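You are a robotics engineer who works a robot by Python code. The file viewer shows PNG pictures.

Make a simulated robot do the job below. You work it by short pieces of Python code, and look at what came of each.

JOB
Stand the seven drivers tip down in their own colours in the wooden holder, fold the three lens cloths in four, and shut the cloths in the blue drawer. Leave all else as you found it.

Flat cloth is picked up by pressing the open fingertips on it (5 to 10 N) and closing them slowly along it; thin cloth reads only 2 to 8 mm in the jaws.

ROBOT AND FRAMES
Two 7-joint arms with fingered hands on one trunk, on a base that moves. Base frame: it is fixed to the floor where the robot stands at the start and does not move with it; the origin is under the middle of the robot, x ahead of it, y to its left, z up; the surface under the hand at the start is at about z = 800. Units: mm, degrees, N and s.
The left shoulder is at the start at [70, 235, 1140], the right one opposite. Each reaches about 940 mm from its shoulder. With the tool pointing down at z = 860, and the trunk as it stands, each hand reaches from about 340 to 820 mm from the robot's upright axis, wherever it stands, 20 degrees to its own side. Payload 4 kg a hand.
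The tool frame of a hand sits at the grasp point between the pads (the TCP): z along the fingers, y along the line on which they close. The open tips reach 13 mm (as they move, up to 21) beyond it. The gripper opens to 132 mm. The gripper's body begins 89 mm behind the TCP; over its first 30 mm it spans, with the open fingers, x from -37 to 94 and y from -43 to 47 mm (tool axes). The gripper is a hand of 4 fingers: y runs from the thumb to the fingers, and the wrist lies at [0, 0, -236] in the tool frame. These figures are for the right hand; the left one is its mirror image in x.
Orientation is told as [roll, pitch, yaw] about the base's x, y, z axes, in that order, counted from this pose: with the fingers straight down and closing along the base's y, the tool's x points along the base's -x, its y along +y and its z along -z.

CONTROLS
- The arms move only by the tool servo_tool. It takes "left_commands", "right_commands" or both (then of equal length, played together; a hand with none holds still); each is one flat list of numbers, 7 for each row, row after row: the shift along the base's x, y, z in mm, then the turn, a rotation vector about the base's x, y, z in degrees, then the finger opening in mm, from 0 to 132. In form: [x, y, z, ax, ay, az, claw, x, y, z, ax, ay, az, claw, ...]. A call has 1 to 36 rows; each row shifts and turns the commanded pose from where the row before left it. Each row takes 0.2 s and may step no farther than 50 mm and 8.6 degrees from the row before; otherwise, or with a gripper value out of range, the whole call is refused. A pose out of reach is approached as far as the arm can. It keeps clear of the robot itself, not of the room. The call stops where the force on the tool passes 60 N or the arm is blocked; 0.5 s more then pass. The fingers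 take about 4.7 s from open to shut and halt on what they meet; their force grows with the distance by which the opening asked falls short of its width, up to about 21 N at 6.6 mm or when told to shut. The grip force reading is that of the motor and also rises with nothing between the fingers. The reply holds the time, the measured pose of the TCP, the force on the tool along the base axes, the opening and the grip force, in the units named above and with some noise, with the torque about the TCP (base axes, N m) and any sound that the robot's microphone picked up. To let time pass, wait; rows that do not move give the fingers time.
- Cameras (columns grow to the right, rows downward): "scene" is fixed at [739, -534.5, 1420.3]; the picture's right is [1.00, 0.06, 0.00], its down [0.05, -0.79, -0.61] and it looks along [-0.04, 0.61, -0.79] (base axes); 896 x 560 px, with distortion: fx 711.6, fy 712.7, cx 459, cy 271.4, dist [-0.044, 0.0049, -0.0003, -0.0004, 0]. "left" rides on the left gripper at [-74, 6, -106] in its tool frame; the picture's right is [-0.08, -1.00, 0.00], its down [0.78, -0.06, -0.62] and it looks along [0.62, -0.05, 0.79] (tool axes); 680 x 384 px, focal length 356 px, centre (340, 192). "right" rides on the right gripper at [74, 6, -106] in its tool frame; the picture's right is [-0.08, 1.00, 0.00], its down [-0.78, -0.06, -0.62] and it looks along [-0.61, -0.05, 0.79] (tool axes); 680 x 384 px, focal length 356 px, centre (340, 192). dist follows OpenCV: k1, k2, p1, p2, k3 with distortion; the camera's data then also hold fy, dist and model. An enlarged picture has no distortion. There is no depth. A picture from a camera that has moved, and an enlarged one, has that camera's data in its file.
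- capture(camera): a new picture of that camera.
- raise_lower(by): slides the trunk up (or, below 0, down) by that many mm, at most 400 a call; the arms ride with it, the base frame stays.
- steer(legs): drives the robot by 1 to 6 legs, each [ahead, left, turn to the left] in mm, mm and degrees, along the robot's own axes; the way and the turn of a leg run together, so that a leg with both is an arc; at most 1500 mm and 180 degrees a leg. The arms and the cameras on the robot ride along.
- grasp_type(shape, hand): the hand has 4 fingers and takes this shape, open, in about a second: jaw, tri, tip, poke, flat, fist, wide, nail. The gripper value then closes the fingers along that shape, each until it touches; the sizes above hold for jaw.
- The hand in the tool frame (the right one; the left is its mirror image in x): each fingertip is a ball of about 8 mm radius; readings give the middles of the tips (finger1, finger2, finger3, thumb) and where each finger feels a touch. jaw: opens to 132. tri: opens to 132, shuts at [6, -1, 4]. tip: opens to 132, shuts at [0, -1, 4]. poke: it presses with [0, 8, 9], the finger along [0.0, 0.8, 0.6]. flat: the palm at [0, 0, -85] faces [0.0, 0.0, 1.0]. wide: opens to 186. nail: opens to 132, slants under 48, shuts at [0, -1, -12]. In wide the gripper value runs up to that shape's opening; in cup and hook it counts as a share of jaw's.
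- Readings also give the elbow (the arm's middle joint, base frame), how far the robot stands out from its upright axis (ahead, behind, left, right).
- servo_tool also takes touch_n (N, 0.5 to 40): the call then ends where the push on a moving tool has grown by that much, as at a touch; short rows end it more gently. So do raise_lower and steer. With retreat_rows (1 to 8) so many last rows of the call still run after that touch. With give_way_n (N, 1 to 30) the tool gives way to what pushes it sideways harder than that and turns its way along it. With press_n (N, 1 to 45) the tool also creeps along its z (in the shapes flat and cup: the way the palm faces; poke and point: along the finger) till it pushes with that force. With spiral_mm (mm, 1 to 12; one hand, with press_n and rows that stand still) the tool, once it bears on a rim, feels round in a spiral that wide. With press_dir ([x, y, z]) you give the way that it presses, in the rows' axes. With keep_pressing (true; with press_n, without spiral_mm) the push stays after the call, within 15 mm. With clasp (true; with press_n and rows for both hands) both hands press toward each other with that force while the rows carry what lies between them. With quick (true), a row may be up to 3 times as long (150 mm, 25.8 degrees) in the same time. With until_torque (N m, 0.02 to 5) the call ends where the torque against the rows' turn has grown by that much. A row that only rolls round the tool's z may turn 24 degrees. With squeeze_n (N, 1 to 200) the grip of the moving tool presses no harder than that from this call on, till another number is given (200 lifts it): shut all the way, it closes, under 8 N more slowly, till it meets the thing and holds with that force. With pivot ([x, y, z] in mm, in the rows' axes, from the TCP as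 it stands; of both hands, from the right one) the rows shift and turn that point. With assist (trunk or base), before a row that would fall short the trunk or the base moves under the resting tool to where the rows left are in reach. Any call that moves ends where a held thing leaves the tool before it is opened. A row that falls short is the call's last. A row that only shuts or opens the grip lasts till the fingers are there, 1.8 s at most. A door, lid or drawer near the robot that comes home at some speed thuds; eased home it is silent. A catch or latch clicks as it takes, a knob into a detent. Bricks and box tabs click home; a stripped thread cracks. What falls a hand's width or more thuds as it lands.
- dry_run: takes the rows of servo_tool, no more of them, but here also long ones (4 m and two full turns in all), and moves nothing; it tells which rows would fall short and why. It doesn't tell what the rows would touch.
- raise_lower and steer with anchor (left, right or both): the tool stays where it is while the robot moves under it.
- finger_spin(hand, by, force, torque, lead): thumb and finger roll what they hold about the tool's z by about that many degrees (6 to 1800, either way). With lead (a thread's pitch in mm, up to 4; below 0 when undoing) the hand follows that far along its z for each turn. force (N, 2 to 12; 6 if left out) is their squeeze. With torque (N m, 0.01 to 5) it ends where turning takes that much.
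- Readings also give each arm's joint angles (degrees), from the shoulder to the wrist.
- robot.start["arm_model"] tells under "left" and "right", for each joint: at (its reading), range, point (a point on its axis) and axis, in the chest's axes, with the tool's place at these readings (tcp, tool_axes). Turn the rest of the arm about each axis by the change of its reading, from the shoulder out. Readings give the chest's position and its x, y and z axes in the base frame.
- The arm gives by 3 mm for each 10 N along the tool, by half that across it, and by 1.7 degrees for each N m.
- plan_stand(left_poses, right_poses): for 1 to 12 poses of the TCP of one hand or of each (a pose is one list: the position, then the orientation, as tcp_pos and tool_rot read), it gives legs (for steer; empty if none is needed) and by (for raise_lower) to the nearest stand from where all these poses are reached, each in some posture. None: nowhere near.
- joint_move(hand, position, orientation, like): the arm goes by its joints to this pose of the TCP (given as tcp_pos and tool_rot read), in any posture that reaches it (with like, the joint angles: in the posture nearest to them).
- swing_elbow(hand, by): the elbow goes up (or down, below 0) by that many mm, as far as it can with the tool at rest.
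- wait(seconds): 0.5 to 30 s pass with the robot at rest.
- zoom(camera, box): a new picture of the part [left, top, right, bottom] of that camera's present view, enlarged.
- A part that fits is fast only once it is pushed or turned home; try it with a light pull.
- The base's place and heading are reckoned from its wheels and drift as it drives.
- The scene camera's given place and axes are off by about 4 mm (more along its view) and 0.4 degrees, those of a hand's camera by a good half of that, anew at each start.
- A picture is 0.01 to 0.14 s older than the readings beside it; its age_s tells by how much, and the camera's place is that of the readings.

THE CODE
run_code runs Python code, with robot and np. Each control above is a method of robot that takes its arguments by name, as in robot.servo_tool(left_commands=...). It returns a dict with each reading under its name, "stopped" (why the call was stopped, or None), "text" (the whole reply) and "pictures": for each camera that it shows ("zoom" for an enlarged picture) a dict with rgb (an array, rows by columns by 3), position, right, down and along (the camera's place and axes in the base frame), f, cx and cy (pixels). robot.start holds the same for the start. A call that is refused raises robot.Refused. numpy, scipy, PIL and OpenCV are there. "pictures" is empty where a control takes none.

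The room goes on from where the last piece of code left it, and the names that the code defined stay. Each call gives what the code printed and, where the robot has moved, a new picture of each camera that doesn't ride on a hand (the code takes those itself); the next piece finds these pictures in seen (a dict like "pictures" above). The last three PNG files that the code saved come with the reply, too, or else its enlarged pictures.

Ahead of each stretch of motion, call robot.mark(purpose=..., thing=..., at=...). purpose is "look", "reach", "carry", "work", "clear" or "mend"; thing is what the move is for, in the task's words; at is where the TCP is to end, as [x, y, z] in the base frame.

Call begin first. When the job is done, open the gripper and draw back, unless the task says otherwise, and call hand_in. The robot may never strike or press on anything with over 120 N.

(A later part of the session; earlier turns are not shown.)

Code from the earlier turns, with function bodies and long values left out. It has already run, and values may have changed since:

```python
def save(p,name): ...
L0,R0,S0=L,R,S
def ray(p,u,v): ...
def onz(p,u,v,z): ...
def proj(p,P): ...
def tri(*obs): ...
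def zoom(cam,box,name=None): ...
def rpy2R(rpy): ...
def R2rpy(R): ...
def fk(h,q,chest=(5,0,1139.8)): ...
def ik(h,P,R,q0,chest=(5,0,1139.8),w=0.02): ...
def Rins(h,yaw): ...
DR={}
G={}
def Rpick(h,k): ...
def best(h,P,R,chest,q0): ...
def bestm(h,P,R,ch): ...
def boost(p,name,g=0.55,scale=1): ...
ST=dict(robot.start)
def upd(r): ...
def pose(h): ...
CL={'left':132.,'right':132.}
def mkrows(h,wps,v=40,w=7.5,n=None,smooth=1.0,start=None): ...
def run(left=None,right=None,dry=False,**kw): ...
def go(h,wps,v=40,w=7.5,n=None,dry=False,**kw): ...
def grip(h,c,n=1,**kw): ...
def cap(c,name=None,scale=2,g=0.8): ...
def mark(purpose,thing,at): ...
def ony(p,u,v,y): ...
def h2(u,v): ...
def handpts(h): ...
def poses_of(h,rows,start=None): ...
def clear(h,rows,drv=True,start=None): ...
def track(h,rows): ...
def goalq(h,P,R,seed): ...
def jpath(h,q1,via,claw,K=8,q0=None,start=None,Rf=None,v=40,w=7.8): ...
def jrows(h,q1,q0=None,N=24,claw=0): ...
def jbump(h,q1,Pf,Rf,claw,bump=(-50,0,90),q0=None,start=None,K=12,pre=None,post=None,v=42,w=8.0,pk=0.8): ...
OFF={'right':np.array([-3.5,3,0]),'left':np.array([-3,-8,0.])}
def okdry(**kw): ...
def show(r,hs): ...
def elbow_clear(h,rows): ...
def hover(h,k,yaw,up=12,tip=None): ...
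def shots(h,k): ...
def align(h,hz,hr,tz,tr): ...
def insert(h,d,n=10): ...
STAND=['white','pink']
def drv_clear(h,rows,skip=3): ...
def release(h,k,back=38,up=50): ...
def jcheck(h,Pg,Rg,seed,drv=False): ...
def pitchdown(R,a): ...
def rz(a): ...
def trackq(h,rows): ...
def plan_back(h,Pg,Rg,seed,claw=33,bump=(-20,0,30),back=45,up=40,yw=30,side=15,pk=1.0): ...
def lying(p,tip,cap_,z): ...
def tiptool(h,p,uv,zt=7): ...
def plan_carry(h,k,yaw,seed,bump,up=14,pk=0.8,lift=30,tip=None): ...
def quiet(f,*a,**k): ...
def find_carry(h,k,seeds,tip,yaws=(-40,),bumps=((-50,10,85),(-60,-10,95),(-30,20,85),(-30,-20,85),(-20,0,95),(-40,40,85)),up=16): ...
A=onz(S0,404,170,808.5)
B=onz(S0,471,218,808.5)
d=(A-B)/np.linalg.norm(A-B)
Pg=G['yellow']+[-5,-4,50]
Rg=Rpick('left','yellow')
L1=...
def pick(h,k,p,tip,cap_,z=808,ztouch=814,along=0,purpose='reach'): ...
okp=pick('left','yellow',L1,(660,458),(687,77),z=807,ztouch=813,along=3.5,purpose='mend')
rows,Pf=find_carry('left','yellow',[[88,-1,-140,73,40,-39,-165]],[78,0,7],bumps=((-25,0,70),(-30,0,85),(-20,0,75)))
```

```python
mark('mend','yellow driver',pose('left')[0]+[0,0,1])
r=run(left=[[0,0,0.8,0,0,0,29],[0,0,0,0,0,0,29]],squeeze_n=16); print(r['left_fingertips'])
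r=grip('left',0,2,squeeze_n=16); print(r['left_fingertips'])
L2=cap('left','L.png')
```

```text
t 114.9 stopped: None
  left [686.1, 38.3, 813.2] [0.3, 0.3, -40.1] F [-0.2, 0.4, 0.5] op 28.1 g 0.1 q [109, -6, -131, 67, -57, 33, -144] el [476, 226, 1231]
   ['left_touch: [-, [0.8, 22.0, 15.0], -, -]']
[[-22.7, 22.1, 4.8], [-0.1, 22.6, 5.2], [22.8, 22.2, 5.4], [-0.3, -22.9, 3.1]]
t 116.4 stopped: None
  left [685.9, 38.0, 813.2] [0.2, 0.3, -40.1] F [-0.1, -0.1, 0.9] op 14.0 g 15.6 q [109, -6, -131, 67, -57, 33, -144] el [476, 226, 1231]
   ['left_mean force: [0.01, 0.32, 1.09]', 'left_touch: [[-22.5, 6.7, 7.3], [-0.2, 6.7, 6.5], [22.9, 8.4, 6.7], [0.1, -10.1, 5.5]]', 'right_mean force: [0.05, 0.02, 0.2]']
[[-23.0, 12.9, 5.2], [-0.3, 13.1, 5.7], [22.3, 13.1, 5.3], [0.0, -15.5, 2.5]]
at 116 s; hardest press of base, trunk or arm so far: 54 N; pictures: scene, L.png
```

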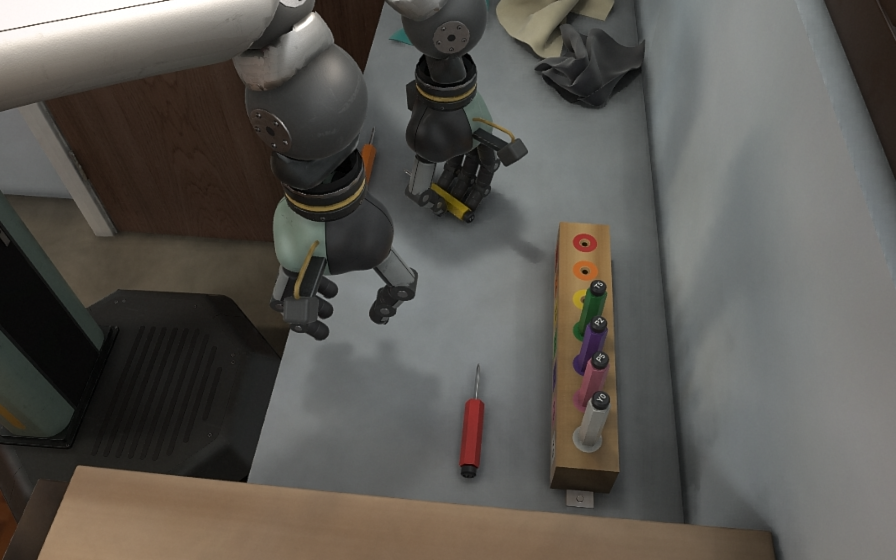

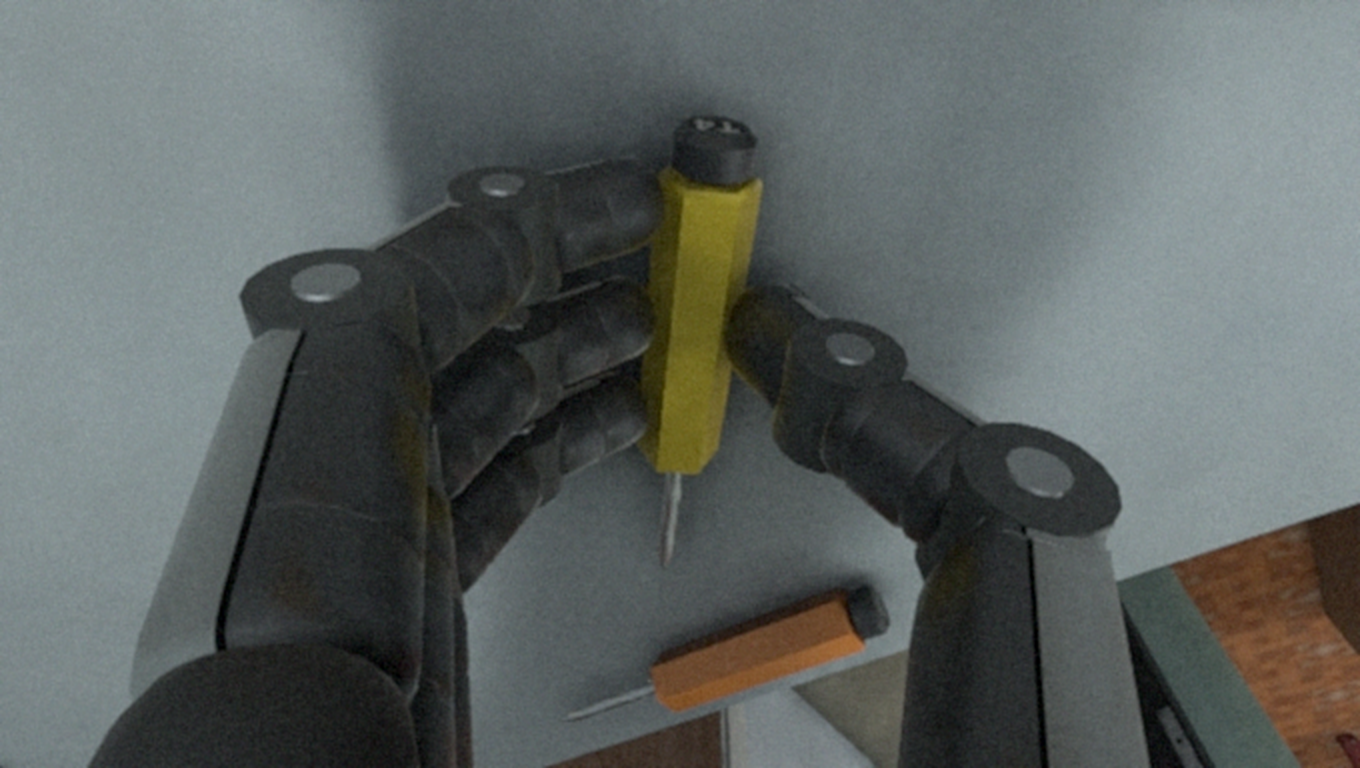

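```python
rows,Pf=find_carry('left','yellow',[[88,-1,-140,73,40,-39,-165]],[78,-1,7],bumps=((-25,25,90),(-30,10,95)))
if rows is not None:
    mark('carry','yellow driver',Pf); r=run(left=rows,squeeze_n=12); Z,Zr=shots('left','yellow')
```

```text
-40 [88, -1, -140, 73, 40, -39, -165] (-25, 25, 90) 0.8
[  93.    3. -137.   73.   34.  -34. -162.] 0.1 10
[686.  38. 828.] [717.   5. 881.] [755. -58. 908.] [ 789. -113.  928.] [ 817. -127.  940.] 15
{'wall': 85, 'table': 13, 'shelf': 202, 'holder': 5, 'left': 503}
standing drivers 14
elbow: cabinet 361 left wall 225 q end [  82.    2. -133.   65.   37.  -29. -169.] [ 486.  275. 1073.]

t 119.7 stopped: None
  left [826.8, -119.7, 940.6] [-26.9, -89.8, -12.9] F [-1.7, 0.1, -0.3] op 13.0 g 11.9 q [88, 7, -126, 75, 32, -30, -172] el [491, 303, 1109]
   ['left_touch: [[-22.8, 7.5, 6.8], [0.2, 6.8, 7.0], [22.8, 8.1, 7.2], [0.2, -9.9, 7.2]]']
at 120 s; hardest press of base, trunk or arm so far: 54 N; pictures: scene, z1.png, z2.png
```

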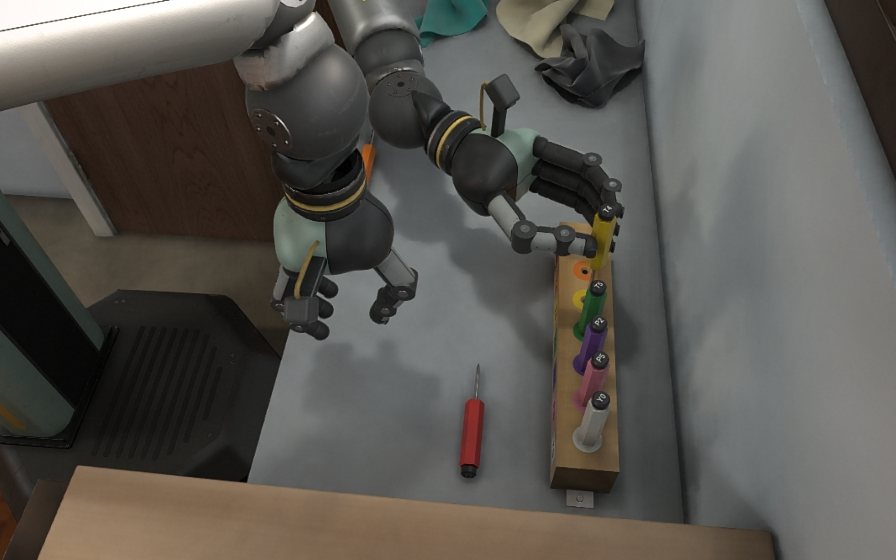

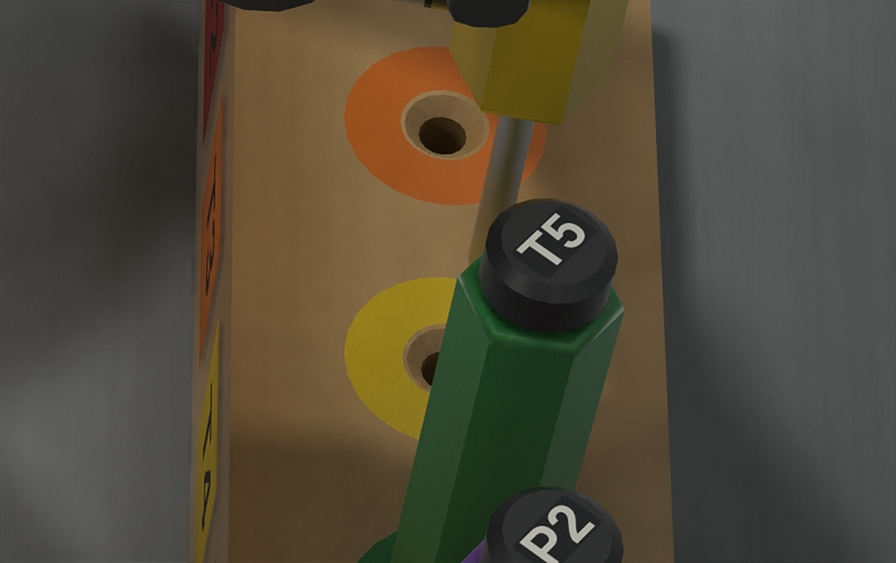

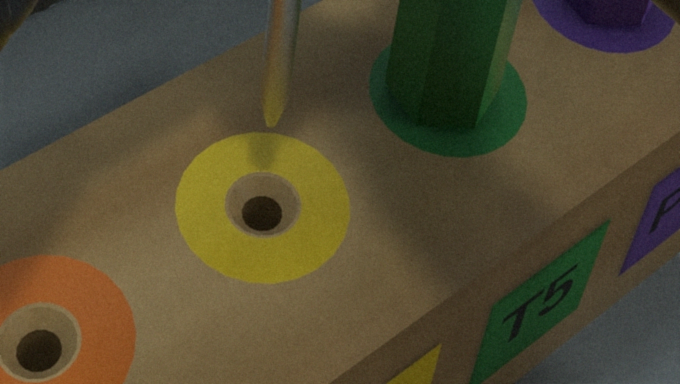

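```python
d=align('left',(447,360),(263,205),(475,278),(272,127))
d=np.clip(d,-3,3)
if okdry(left=[[d[0],d[1],-7,0,0,0,0],[0,0,-25,0,0,0,0],[0,0,-27,0,0,0,0]]):
    r=insert('left',d,12)
L3=cap('left','L.png')
```

```text
d [ -0.61   0.29 -16.97] [3.31, 3.31] [3.7, 3.7]
every row is in reach
left fingertips at the last pose, as now bent (base frame): [[838.0, -113.0, 905.0], [838.0, -113.0, 882.0], [838.0, -113.0, 859.0], [818.0, -134.0, 882.0]]
t 123.1 stopped: stopped in row 14 (left hand): the force on the tool changed by as much as was asked; the commanded pose now lies on the row's line, as far along as the tool got
  left [825.6, -118.6, 880.5] [-68.2, -90.0, 28.3] F [-2.9, 1.3, -2.1] op 11.2 g 4.9 q [80, 4, -129, 66, 37, -28, -174] el [485, 286, 1064]
   ['left_touch: [[-22.6, 5.0, 8.3], [-0.5, 5.7, 7.5], [23.5, 6.1, 8.0], [0.5, -8.3, 7.5]]']
at 123 s; hardest press of base, trunk or arm so far: 54 N; pictures: scene, L.png
```

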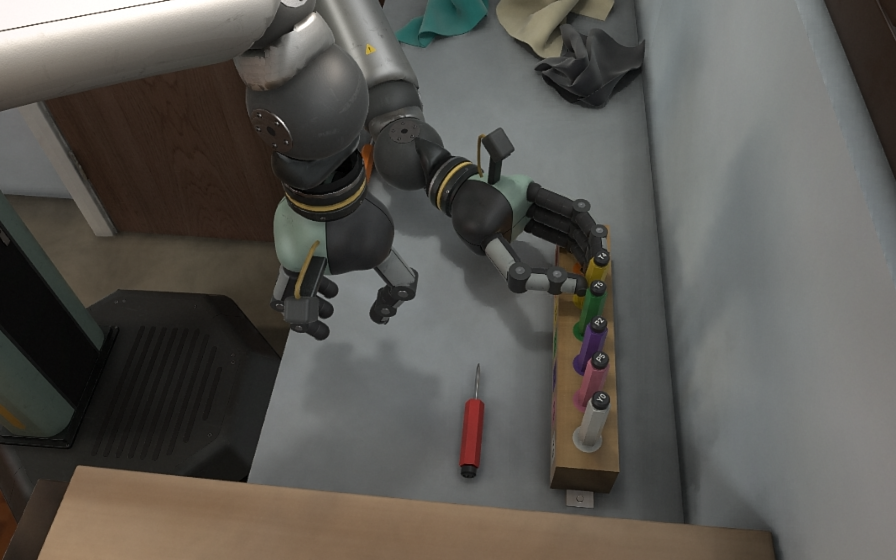

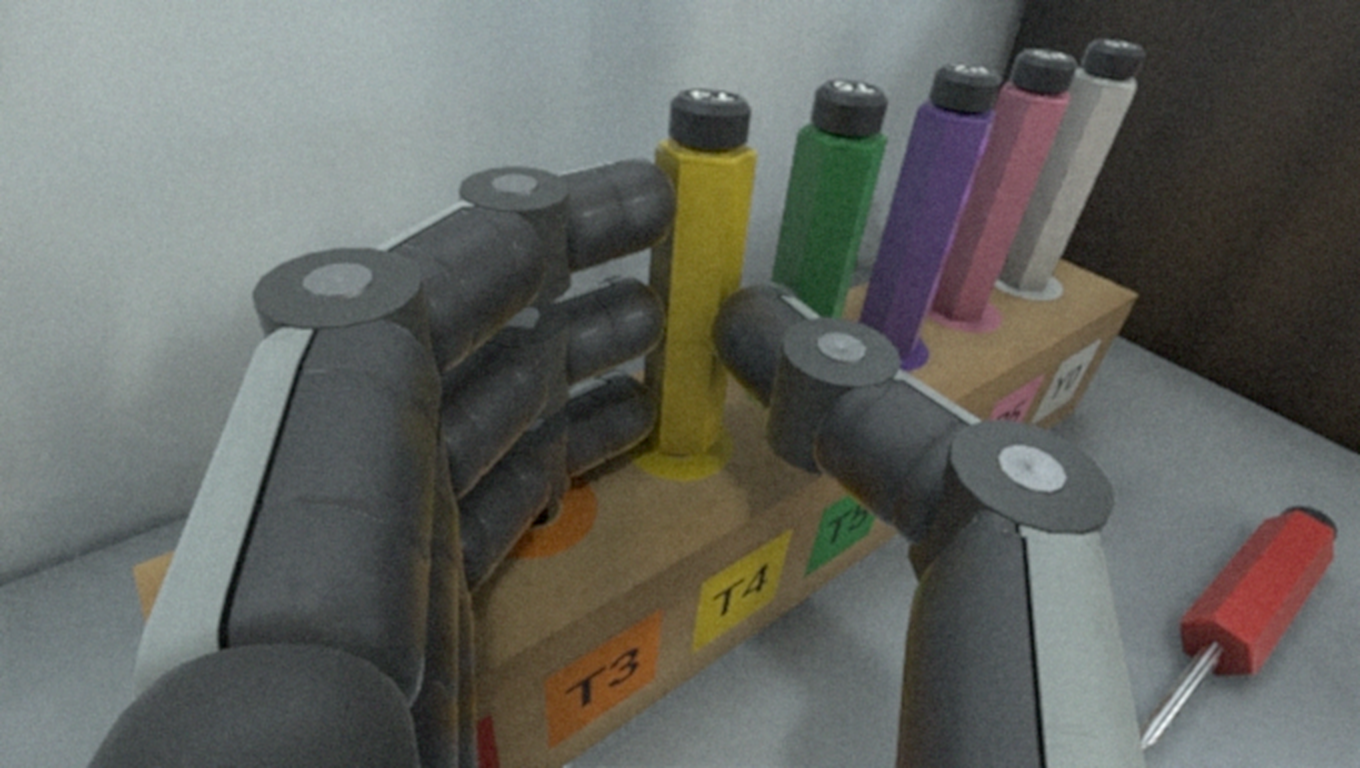

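```python
STAND.append('yellow')
Pw=np.array([790,340,985.]); Rw=rpy2R([0,-32,0]); print(Rw[:,2])
rl,ok=plan_back('left',Pw,Rw,[115,30,-130,85,-40,10,-140],claw=lambda t:30+60*t,bump=(-10,0,20),yw=0,side=0,up=30,back=45)
Pg=G['orange']+OFF['right']+[0,0,50]; Rg=Rpick('right','orange')
rr=mkrows('right',[(Pg,Rg,33)],v=35); rr=np.vstack([np.tile([0,0,0,0,0,0,33.],(10,1)),rr]); print(len(rl),len(rr))
print(ok,okdry(left=rl,right=rr))
```

```text
[ 0.53  0.   -0.85]
q0 [  91.    6. -140.   81.   43.  -38. -169.]
[ 122.   42. -121.   89.  -59.    1. -132.] 0.0 25
[ 815. -110.  885.] [828. -34. 919.] [861.  78. 936.] [855. 195. 956.] [814. 302. 976.] 15
{'wall': 56, 'table': 12, 'shelf': 215, 'holder': -2, 'left': 207}
standing drivers 30
elbow: cabinet 425 left wall 74 q end [ 132.   35. -139.   91.  -46.    7. -125.] [ 380.  469. 1321.]
every row is in reach
left fingertips at the last pose, as now bent (base frame): [[813.0, 350.0, 994.0], [793.0, 351.0, 982.0], [774.0, 351.0, 970.0], [792.0, 325.0, 984.0]]
15 20
every row is in reach
left fingertips at the last pose, as now bent (base frame): [[813.0, 350.0, 994.0], [793.0, 351.0, 982.0], [774.0, 351.0, 970.0], [792.0, 325.0, 984.0]]
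right fingertips at the last pose, as now bent (base frame): [[555.0, 67.0, 854.0], [555.0, 90.0, 854.0], [556.0, 113.0, 853.0], [606.0, 89.0, 855.0]]
True True
at 123 s; hardest press of base, trunk or arm so far: 54 N; pictures: scene
```

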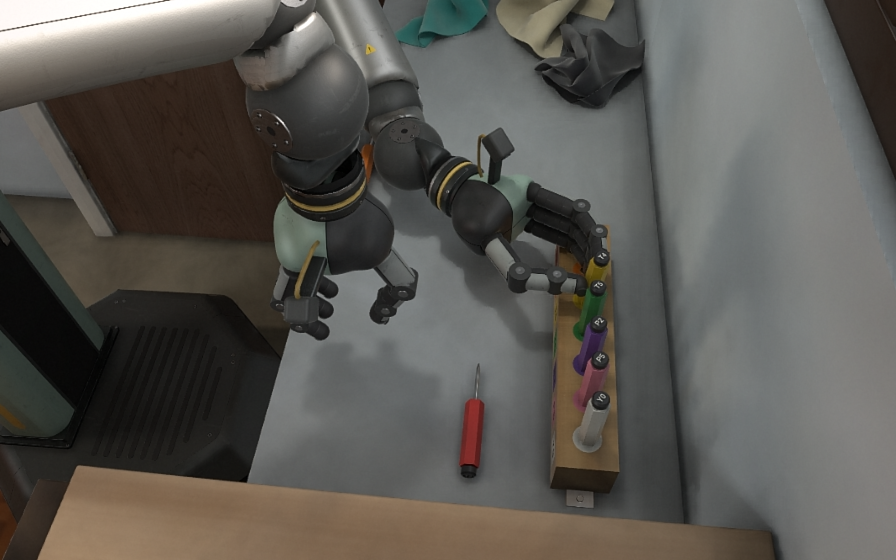

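```python
(rl,ok),txt=quiet(plan_back,'left',Pw,Rw,[115,30,-130,85,-40,10,-140],claw=lambda t:30+80*t,bump=(-60,0,20),yw=0,side=0,up=30,back=45); print(txt)
if ok and okdry(left=rl,right=rr):
    mark('clear','yellow driver',Pw); grip('left',27,1)
    mark('reach','orange driver (right hand); left hand goes toward the cloths',Pg)
    r=run(left=rl,right=rr); R1=cap('right','R.png'); Lc=cap('left','L.png')
```

```text
q0 [  91.    6. -140.   81.   43.  -38. -169.]
[ 122.   42. -121.   89.  -59.    1. -132.] 0.0 25
[ 815. -110.  885.] [803. -24. 921.] [814.  97. 939.] [814. 218. 960.] [794. 327. 982.] 14
{'wall': 97, 'table': 12, 'shelf': 215, 'holder': -2, 'left': 207}
standing drivers 43
elbow: cabinet 426 left wall 76 q end [ 132.   35. -140.   91.  -46.    8. -124.] [ 380.  467. 1323.]
every row is in reach
left fingertips at the last pose, as now bent (base frame): [[812.0, 350.0, 994.0], [793.0, 351.0, 982.0], [773.0, 351.0, 970.0], [792.0, 325.0, 984.0]]

every row is in reach
left fingertips at the last pose, as now bent (base frame): [[812.0, 350.0, 994.0], [793.0, 351.0, 982.0], [773.0, 351.0, 970.0], [792.0, 325.0, 984.0]]
right fingertips at the last pose, as now bent (base frame): [[555.0, 67.0, 854.0], [555.0, 90.0, 854.0], [556.0, 113.0, 853.0], [606.0, 89.0, 855.0]]
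t 124.5 stopped: None
  left [826.3, -119.6, 881.7] [-142.3, -89.9, 102.4] F [-2.0, 0.0, -0.3] op 28.9 g 0.2 q [80, 4, -129, 66, 37, -28, -174] el [485, 285, 1064]
   ['left_mean force: [-2.65, 0.84, -1.09]', 'right_mean force: [-0.05, 0.25, 0.0]']
t 129.6 stopped: None
  left [790.3, 339.1, 985.8] [-0.1, -31.9, 0.1] F [-0.3, 0.1, -0.1] op 109.2 g 0.1 q [124, 41, -123, 90, -58, 2, -131] el [385, 494, 1283]
  right [580.3, 89.3, 859.2] [-0.1, 0.1, 88.7] F [-0.3, 0.1, 0.1] op 31.5 g 0.0 q [110, 3, -110, 90, -71, 20, -1] el [476, -172, 1249]
at 130 s; hardest press of base, trunk or arm so far: 54 N; pictures: scene, R.png, L.png
```

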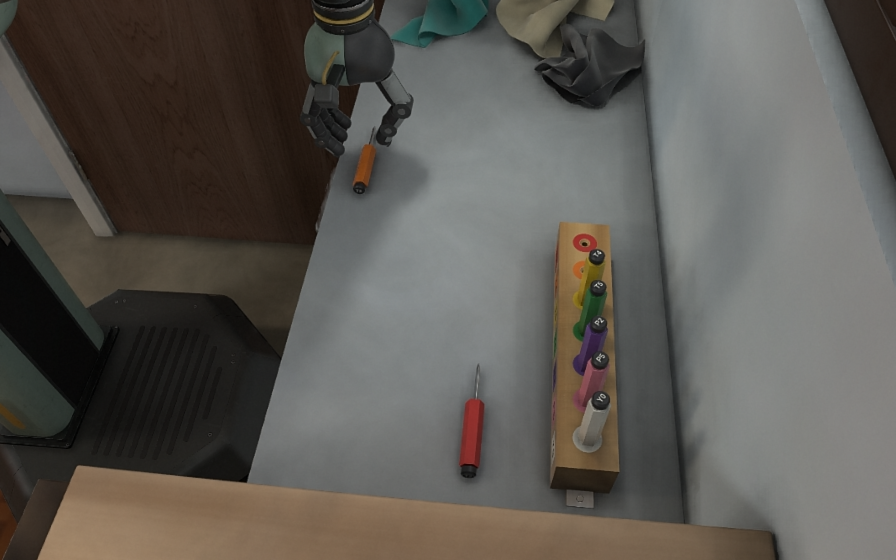

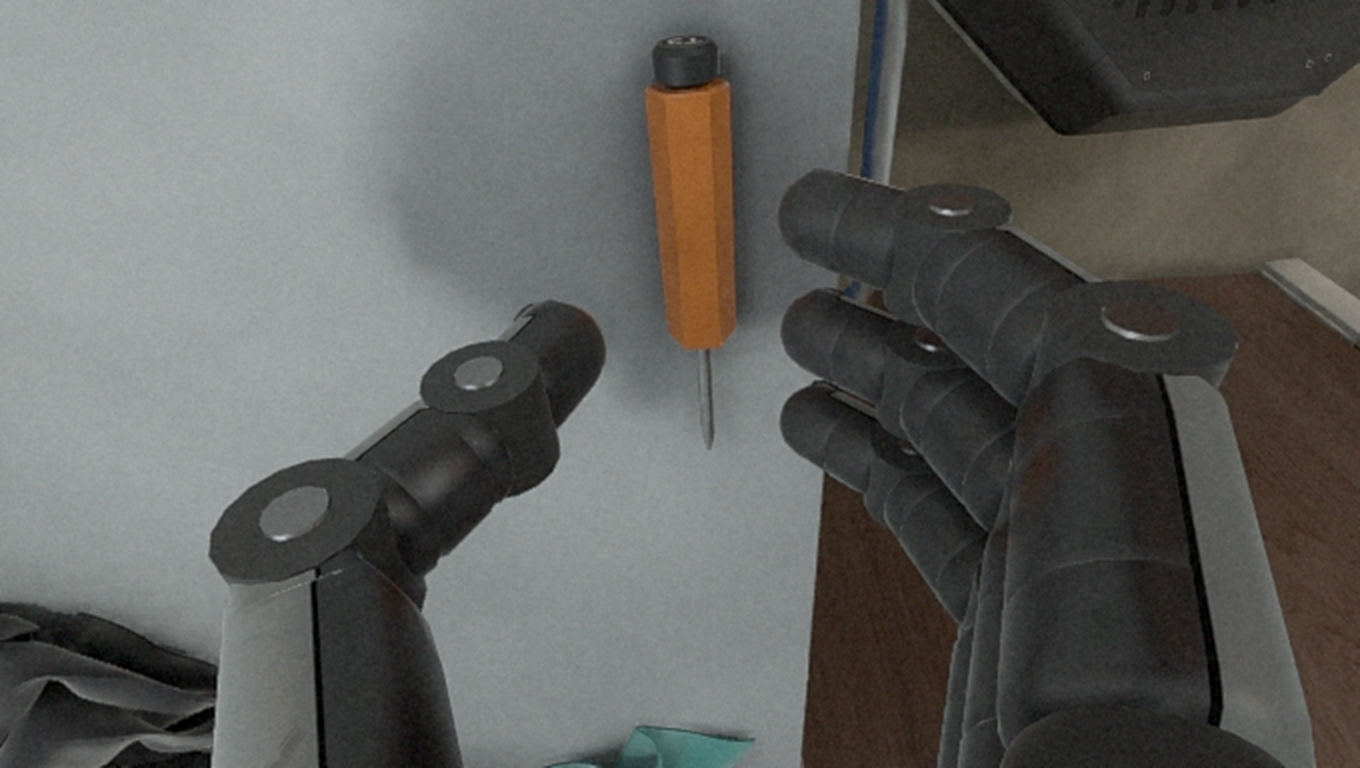

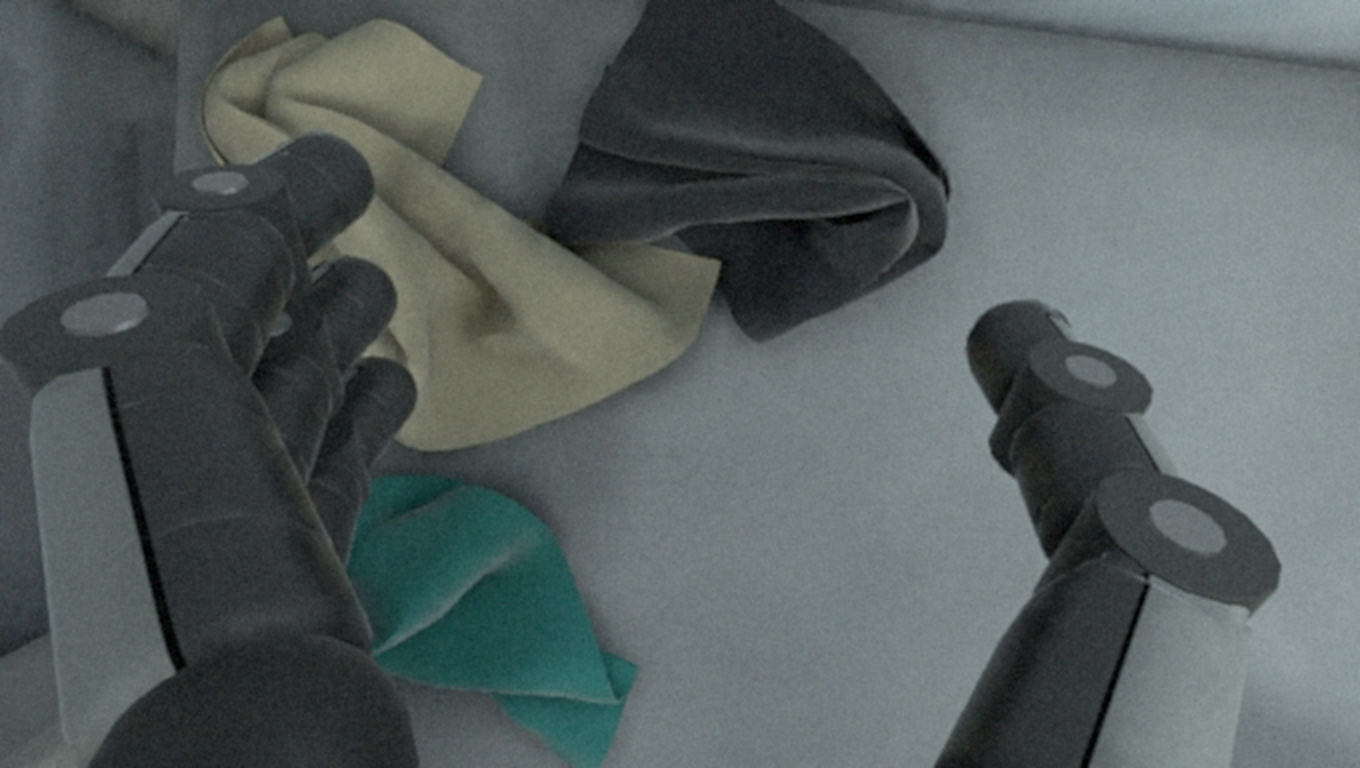

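```python
def pick(h,k,p,tip,cap_,z=808,ztouch=814,along=0,purpose='reach'):
    g,a=lying(p,tip,cap_,z); R=rpy2R([0,0,a if h=='right' else a-180]); g=g+R[:,1]*1.0+along*np.array([np.cos(np.radians(a)),np.sin(np.radians(a)),0])
    mark(purpose,k+' driver',[g[0],g[1],ztouch])
    r=go(h,[([g[0],g[1],ztouch+7],R,CL[h])],v=20)
    if r['stopped']: return False
    r=run(**{h:[[0,0,-3,0,0,0,CL[h]]]*5},touch_n=2.5)
    r=run(**{h:[[0,0,-0.5,0,0,0,CL[h]],[0,0,0,0,0,0,0],[0,0,0,0,0,0,0]]},squeeze_n=16); print(r[h+'_fingertips']); return 10<r[h+'_opening']<18
okp=pick('right','orange',R1,(709,449),(686,44)); print(okp)
R2=cap('right','R.png')
rows,Pf=find_carry('right','orange',[[77,10,-105,70,-15,-104,-146]],[-80.5,-1.5,7],yaws=(-38,-33),bumps=((-30,-20,85),(-20,0,95),(-50,-10,85),(-20,-40,85),(-10,-30,95)))
```

```text
len 113.2 ang 88.0 g [577.36  85.82 808.  ]
t 130.9 stopped: None
  right [576.7, 85.9, 821.0] [-0.1, 0.1, 88.2] F [-0.4, 0.0, 0.1] op 31.5 g 0.0 q [106, 2, -113, 91, -68, 16, 0] el [482, -171, 1229]
t 132.1 stopped: stopped in row 4 (right hand): the force on the tool changed by as much as was asked; the commanded pose now lies on the row's line, as far along as the tool got
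  right [576.8, 85.8, 814.8] [0.0, 0.1, 88.2] F [-0.2, -0.1, 0.3] op 32.0 g 0.1 q [106, 2, -113, 90, -67, 15, 0] el [483, -171, 1225]
t 133.8 stopped: None
  right [577.2, 85.7, 815.0] [-0.1, 0.1, 88.2] F [0.1, 0.1, 2.2] op 12.0 g 14.8 q [106, 2, -113, 90, -67, 15, 0] el [483, -171, 1225]
   ['left_mean force: [-0.12, 0.15, -0.02]', 'right_mean force: [-0.11, 0.0, 2.37]', 'right_touch: [[23.3, 8.3, 6.6], [-0.1, 8.2, 6.8], [-22.7, 9.4, 7.0], [0.6, -9.1, 7.1]]']
[[22.6, 14.3, 5.2], [-0.2, 13.5, 4.5], [-23.2, 14.2, 4.5], [0.1, -15.2, 3.4]]
True
none
at 134 s; hardest press of base, trunk or arm so far: 54 N; pictures: scene, R.png
```

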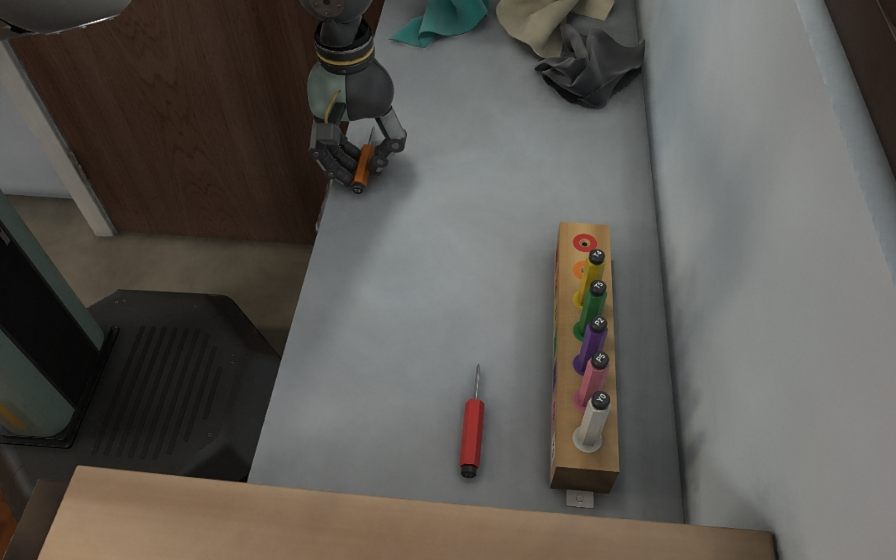

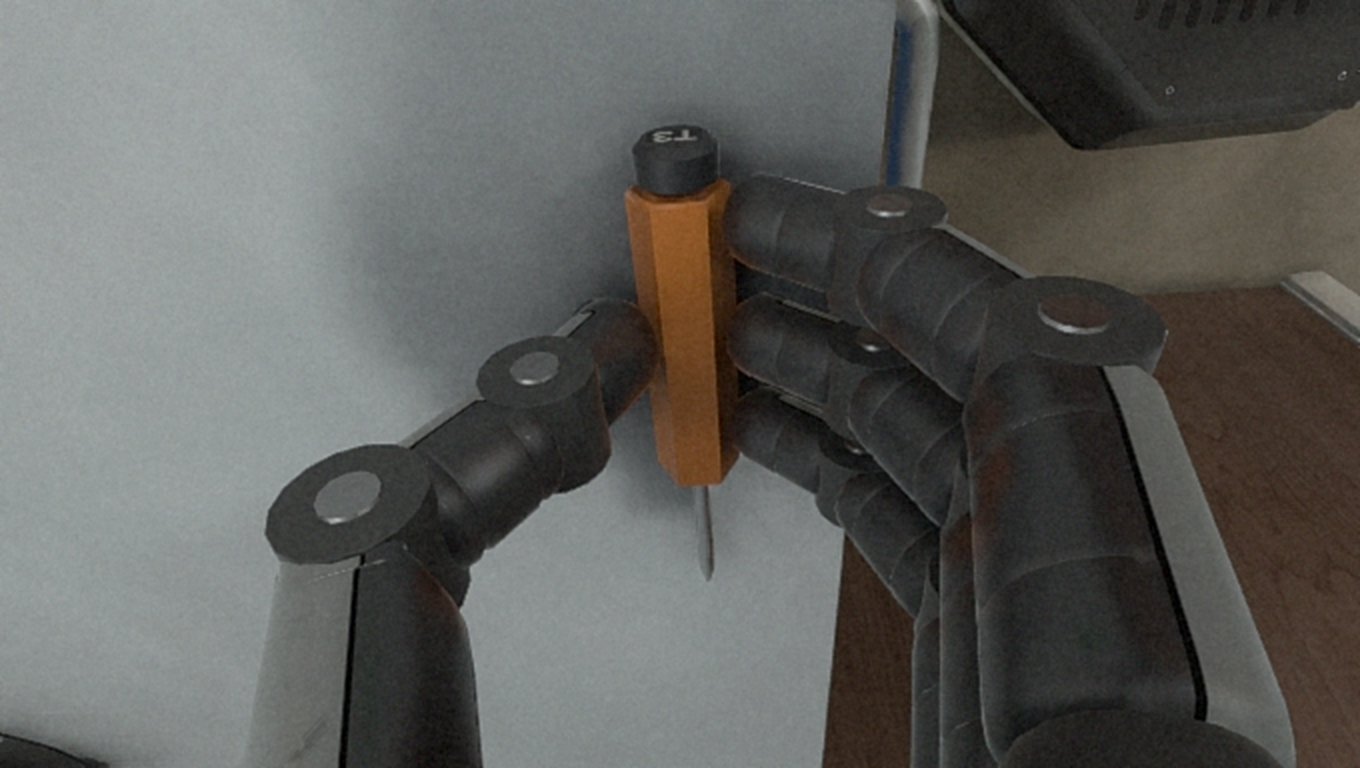

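```python
ch=np.array(ST['chest position'],float); P,R=pose('right'); P1=P+[0,0,30]
q0,_=ik('right',P1,R,np.array(ST['right_joint angles'],float),ch,w=0.1)
cands=[]
for yaw in (-38,-33):
    Pf,Rf=hover('right','orange',yaw,16,[-80.5,-1,7])
    for seed in ([77,10,-105,70,-15,-104,-146],[72,8,-88,65,-55,-106,-115],[85,5,-120,70,20,-100,-165]):
        q1,e=ik('right',Pf,Rf,np.array(seed,float),ch,w=0.05)
        for b in ((-30,-20,85),(-10,-50,70),(-40,-60,85),(0,0,60)):
            rows=jbump('right',q1,Pf,Rf,0,bump=b,q0=q0,pre=[(P1,R,0)],pk=0.8)
            dn=np.vstack([rows,[[0,0,-29,0,0,0,0]]*2]); ok,t=quiet(okdry,right=dn)
            print(yaw,q1.round(0),round(e,1),b,t.split('\n')[0][:130])
            if ok: cands.append((yaw,q1,b,rows,Pf))
```

```text
-38 [  78.   12. -102.   76.  -15. -104. -147.] 0.0 (-30, -20, 85) right hand would fall short: row 21, 22, 23 (row 21: joint 3, 5 at its end (1 is at the shoulder); short by 12.0 mm and 4.0 degree
-38 [  78.   12. -102.   76.  -15. -104. -147.] 0.0 (-10, -50, 70) right hand would fall short: row 21, 22, 23 (row 21: joint 3, 5 at its end (1 is at the shoulder); short by 8.0 mm and 3.0 degrees
-38 [  78.   12. -102.   76.  -15. -104. -147.] 0.0 (-40, -60, 85) right hand would fall short: row 21, 22, 23 (row 21: joint 3, 5 at its end (1 is at the shoulder); short by 10.0 mm and 4.0 degree
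-38 [  78.   12. -102.   76.  -15. -104. -147.] 0.0 (0, 0, 60) right hand would fall short: row 21, 22, 23 (row 21: joint 3, 5 at its end (1 is at the shoulder); short by 8.0 mm and 3.0 degrees
-38 [  74.    8.  -88.   69.  -57. -107. -116.] 0.0 (-30, -20, 85) right hand would fall short: row 18, 19, 20 (row 18: joint 3, 5 at its end (1 is at the shoulder); short by 8.0 mm and 4.0 degrees
-38 [  74.    8.  -88.   69.  -57. -107. -116.] 0.0 (-10, -50, 70) right hand would fall short: row 18, 19, 20 (row 18: joint 3, 5 at its end (1 is at the shoulder); short by 5.0 mm and 3.0 degrees
-38 [  74.    8.  -88.   69.  -57. -107. -116.] 0.0 (-40, -60, 85) right hand would fall short: row 18, 19, 20 (row 18: joint 3, 5 at its end (1 is at the shoulder); short by 6.0 mm and 4.0 degrees
-38 [  74.    8.  -88.   69.  -57. -107. -116.] 0.0 (0, 0, 60) right hand would fall short: row 18, 19, 20 (row 18: joint 3, 5 at its end (1 is at the shoulder); short by 7.0 mm and 3.0 degrees
-38 [  81.   11. -112.   76.   15. -104. -169.] 0.0 (-30, -20, 85) every row is in reach
-38 [  81.   11. -112.   76.   15. -104. -169.] 0.0 (-10, -50, 70) every row is in reach
-38 [  81.   11. -112.   76.   15. -104. -169.] 0.0 (-40, -60, 85) every row is in reach
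-38 [  81.   11. -112.   76.   15. -104. -169.] 0.0 (0, 0, 60) every row is in reach
-33 [  80.   15. -105.   81.  -16. -101. -145.] 0.0 (-30, -20, 85) right hand would fall short: row 21, 22 (row 21: joint 3, 5 at its end (1 is at the shoulder); short by 21.0 mm and 6.0 degrees; a
-33 [  80.   15. -105.   81.  -16. -101. -145.] 0.0 (-10, -50, 70) right hand would fall short: row 21, 22 (row 21: joint 3, 5 at its end (1 is at the shoulder); short by 17.0 mm and 6.0 degrees; a
-33 [  80.   15. -105.   81.  -16. -101. -145.] 0.0 (-40, -60, 85) right hand would fall short: row 21, 22 (row 21: joint 3, 5 at its end (1 is at the shoulder); short by 17.0 mm and 6.0 degrees; a
-33 [  80.   15. -105.   81.  -16. -101. -145.] 0.0 (0, 0, 60) right hand would fall short: row 21, 22 (row 21: joint 3, 5 at its end (1 is at the shoulder); short by 20.0 mm and 5.0 degrees; a
-33 [  76.   11.  -91.   74.  -58. -103. -113.] 0.0 (-30, -20, 85) right hand would fall short: row 19, 20 (row 19: joint 3, 5 at its end (1 is at the shoulder); short by 14.0 mm and 6.0 degrees; a
-33 [  76.   11.  -91.   74.  -58. -103. -113.] 0.0 (-10, -50, 70) right hand would fall short: row 19, 20 (row 19: joint 3, 5 at its end (1 is at the shoulder); short by 11.0 mm and 6.0 degrees; a
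-33 [  76.   11.  -91.   74.  -58. -103. -113.] 0.0 (-40, -60, 85) right hand would fall short: row 19, 20 (row 19: joint 3, 5 at its end (1 is at the shoulder); short by 8.0 mm and 5.0 degrees; an
-33 [  76.   11.  -91.   74.  -58. -103. -113.] 0.0 (0, 0, 60) right hand would fall short: row 19, 20 (row 19: joint 3, 5 at its end (1 is at the shoulder); short by 15.0 mm and 6.0 degrees; a
-33 [  83.   14. -116.   81.   17. -101. -169.] 0.0 (-30, -20, 85) every row is in reach
-33 [  83.   14. -116.   81.   17. -101. -169.] 0.0 (-10, -50, 70) every row is in reach
-33 [  83.   14. -116.   81.   17. -101. -169.] 0.0 (-40, -60, 85) every row is in reach
-33 [  83.   14. -116.   81.   17. -101. -169.] 0.0 (0, 0, 60) every row is in reach
at 134 s; hardest press of base, trunk or arm so far: 54 N; pictures: scene
```

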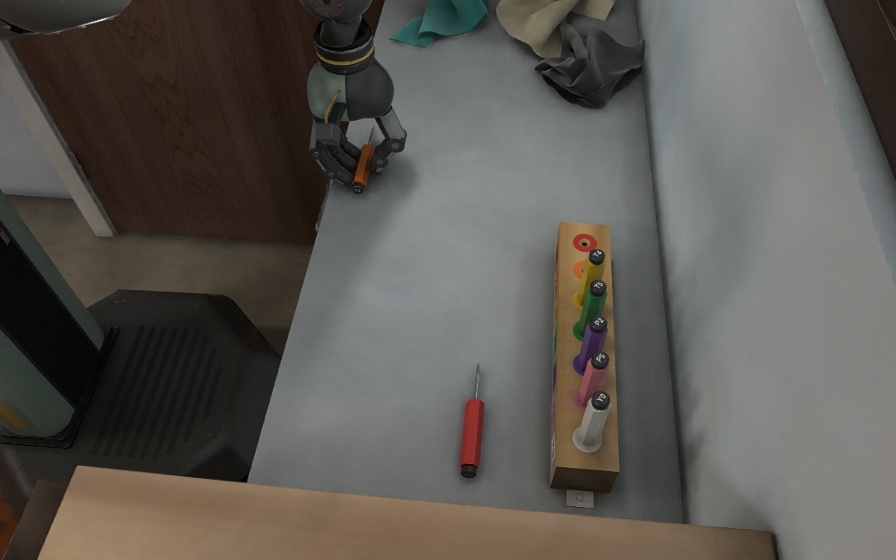

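```python
for yaw,q1,b,rows,Pf in cands[:3]:
    print(yaw,b,len(rows),[P.round(0).tolist() for P,R in poses_of('right',rows)[::4]]); clear('right',rows); drv_clear('right',rows,0); elbow_clear('right',rows)
yaw,q1,b,rows,Pf=cands[0]
m,_=quiet(drv_clear,'right',rows,0)
if m>4:
    mark('carry','orange driver',Pf); r=run(right=rows,squeeze_n=10); Z,Zr=shots('right','orange')
```

```text
-38 (-30, -20, 85) 25 [[577.0, 86.0, 829.0], [625.0, 119.0, 882.0], [696.0, 153.0, 928.0], [774.0, 151.0, 977.0], [834.0, 95.0, 1003.0], [849.0, -1.0, 984.0], [829.0, -77.0, 942.0]]
{'wall': 71, 'table': 14, 'shelf': 246, 'holder': 10, 'left': 394}
standing drivers 5
elbow: cabinet 249 left wall 422 q end [ 103.  -15. -144.   66.  -81.  -40.  -54.] [ 472.  -78. 1193.]
-38 (-10, -50, 70) 25 [[577.0, 86.0, 829.0], [636.0, 103.0, 874.0], [714.0, 125.0, 915.0], [793.0, 122.0, 962.0], [849.0, 72.0, 992.0], [856.0, -12.0, 979.0], [829.0, -77.0, 942.0]]
{'wall': 62, 'table': 14, 'shelf': 246, 'holder': 10, 'left': 422}
standing drivers 5
elbow: cabinet 136 left wall 447 q end [  71.    3.  -80.   59.  -81. -111.  -97.] [ 476. -169. 1035.]
-38 (-40, -60, 85) 25 [[577.0, 86.0, 829.0], [619.0, 97.0, 882.0], [687.0, 116.0, 928.0], [764.0, 112.0, 977.0], [826.0, 65.0, 1003.0], [846.0, -15.0, 984.0], [829.0, -77.0, 942.0]]
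{'wall': 75, 'table': 14, 'shelf': 246, 'holder': 10, 'left': 431}
standing drivers 5
elbow: cabinet 249 left wall 432 q end [ 103.  -15. -144.   66.  -81.  -40.  -54.] [ 472.  -78. 1193.]
t 136.0 stopped: stopped in row 5 (right hand): the held thing left the tool; the commanded pose is now the measured one
  right [613.4, 111.3, 874.4] [-11.6, -4.7, 104.0] F [-0.3, -0.2, 0.3] op 0.0 g 2.8 q [107, 7, -105, 94, -68, 6, -16] el [480, -198, 1236]
at 137 s; hardest press of base, trunk or arm so far: 54 N; pictures: scene, z1.png, z2.png
```

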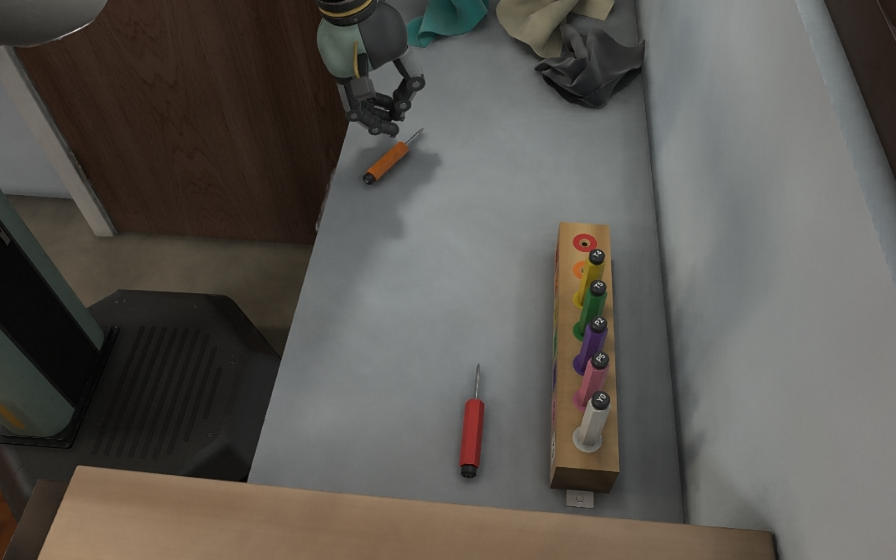

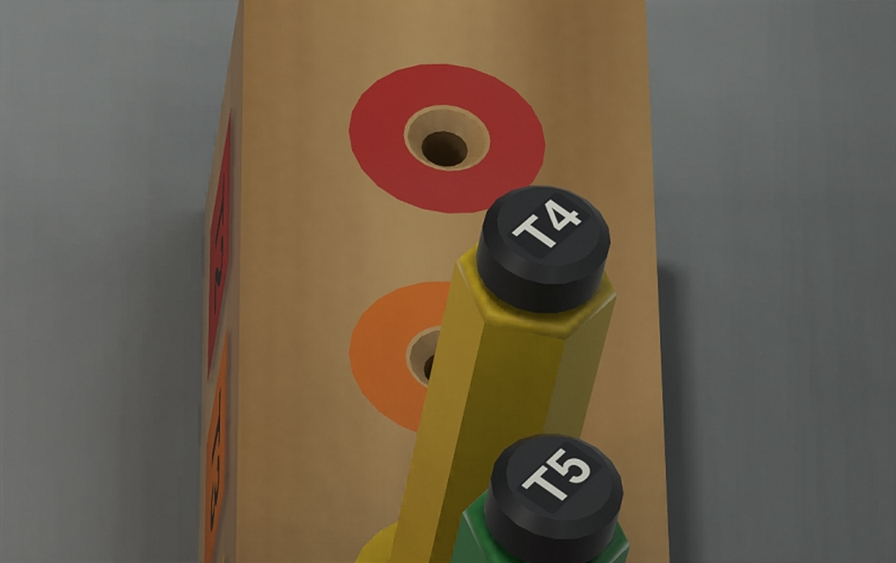

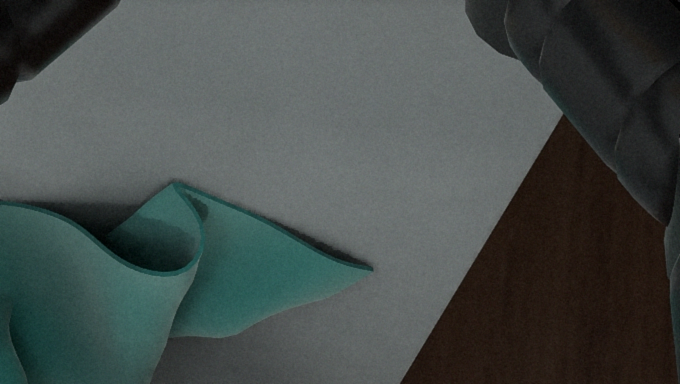

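```python
Zo=zoom('scene',[345,110,445,200],'z1.png')
A=onz(S0,423,129,808.5);B=onz(S0,368,180,808.5); d=(A-B)/np.linalg.norm(A-B); DR['orange']=(A,d); G['orange']=(A+B)/2-22*d; print(A,B,np.linalg.norm(A-B),np.degrees(np.arctan2(d[1],d[0])))
Pg=G['orange']+[-6,0,48]; Rg=Rpick('right','orange')
rows=mkrows('right',[(Pg,Rg,33)],v=20,w=7,n=8); clear('right',rows,False)
if okdry(right=rows):
    mark('mend','orange driver',Pg); r=run(right=rows,squeeze_n=16); R1=cap('right','R.png')
```

```text
[648.43 165.01 808.5 ] [590.81  69.17 808.5 ] 111.82027123679276 58.98260273402487
{'wall': 265, 'table': 42, 'shelf': 359, 'holder': 173, 'left': 445}
every row is in reach
right fingertips at the last pose, as now bent (base frame): [[588.0, 81.0, 852.0], [594.0, 104.0, 850.0], [610.0, 121.0, 851.0], [606.0, 96.0, 852.0]]
t 141.6 stopped: None
  right [602.9, 99.0, 856.6] [-0.1, -0.2, 58.8] F [-0.1, 0.2, 0.2] op 30.4 g 0.0 q [109, 0, -112, 83, -71, 21, 25] el [477, -156, 1243]
at 142 s; hardest press of base, trunk or arm so far: 54 N; pictures: scene, z1.png, R.png
```

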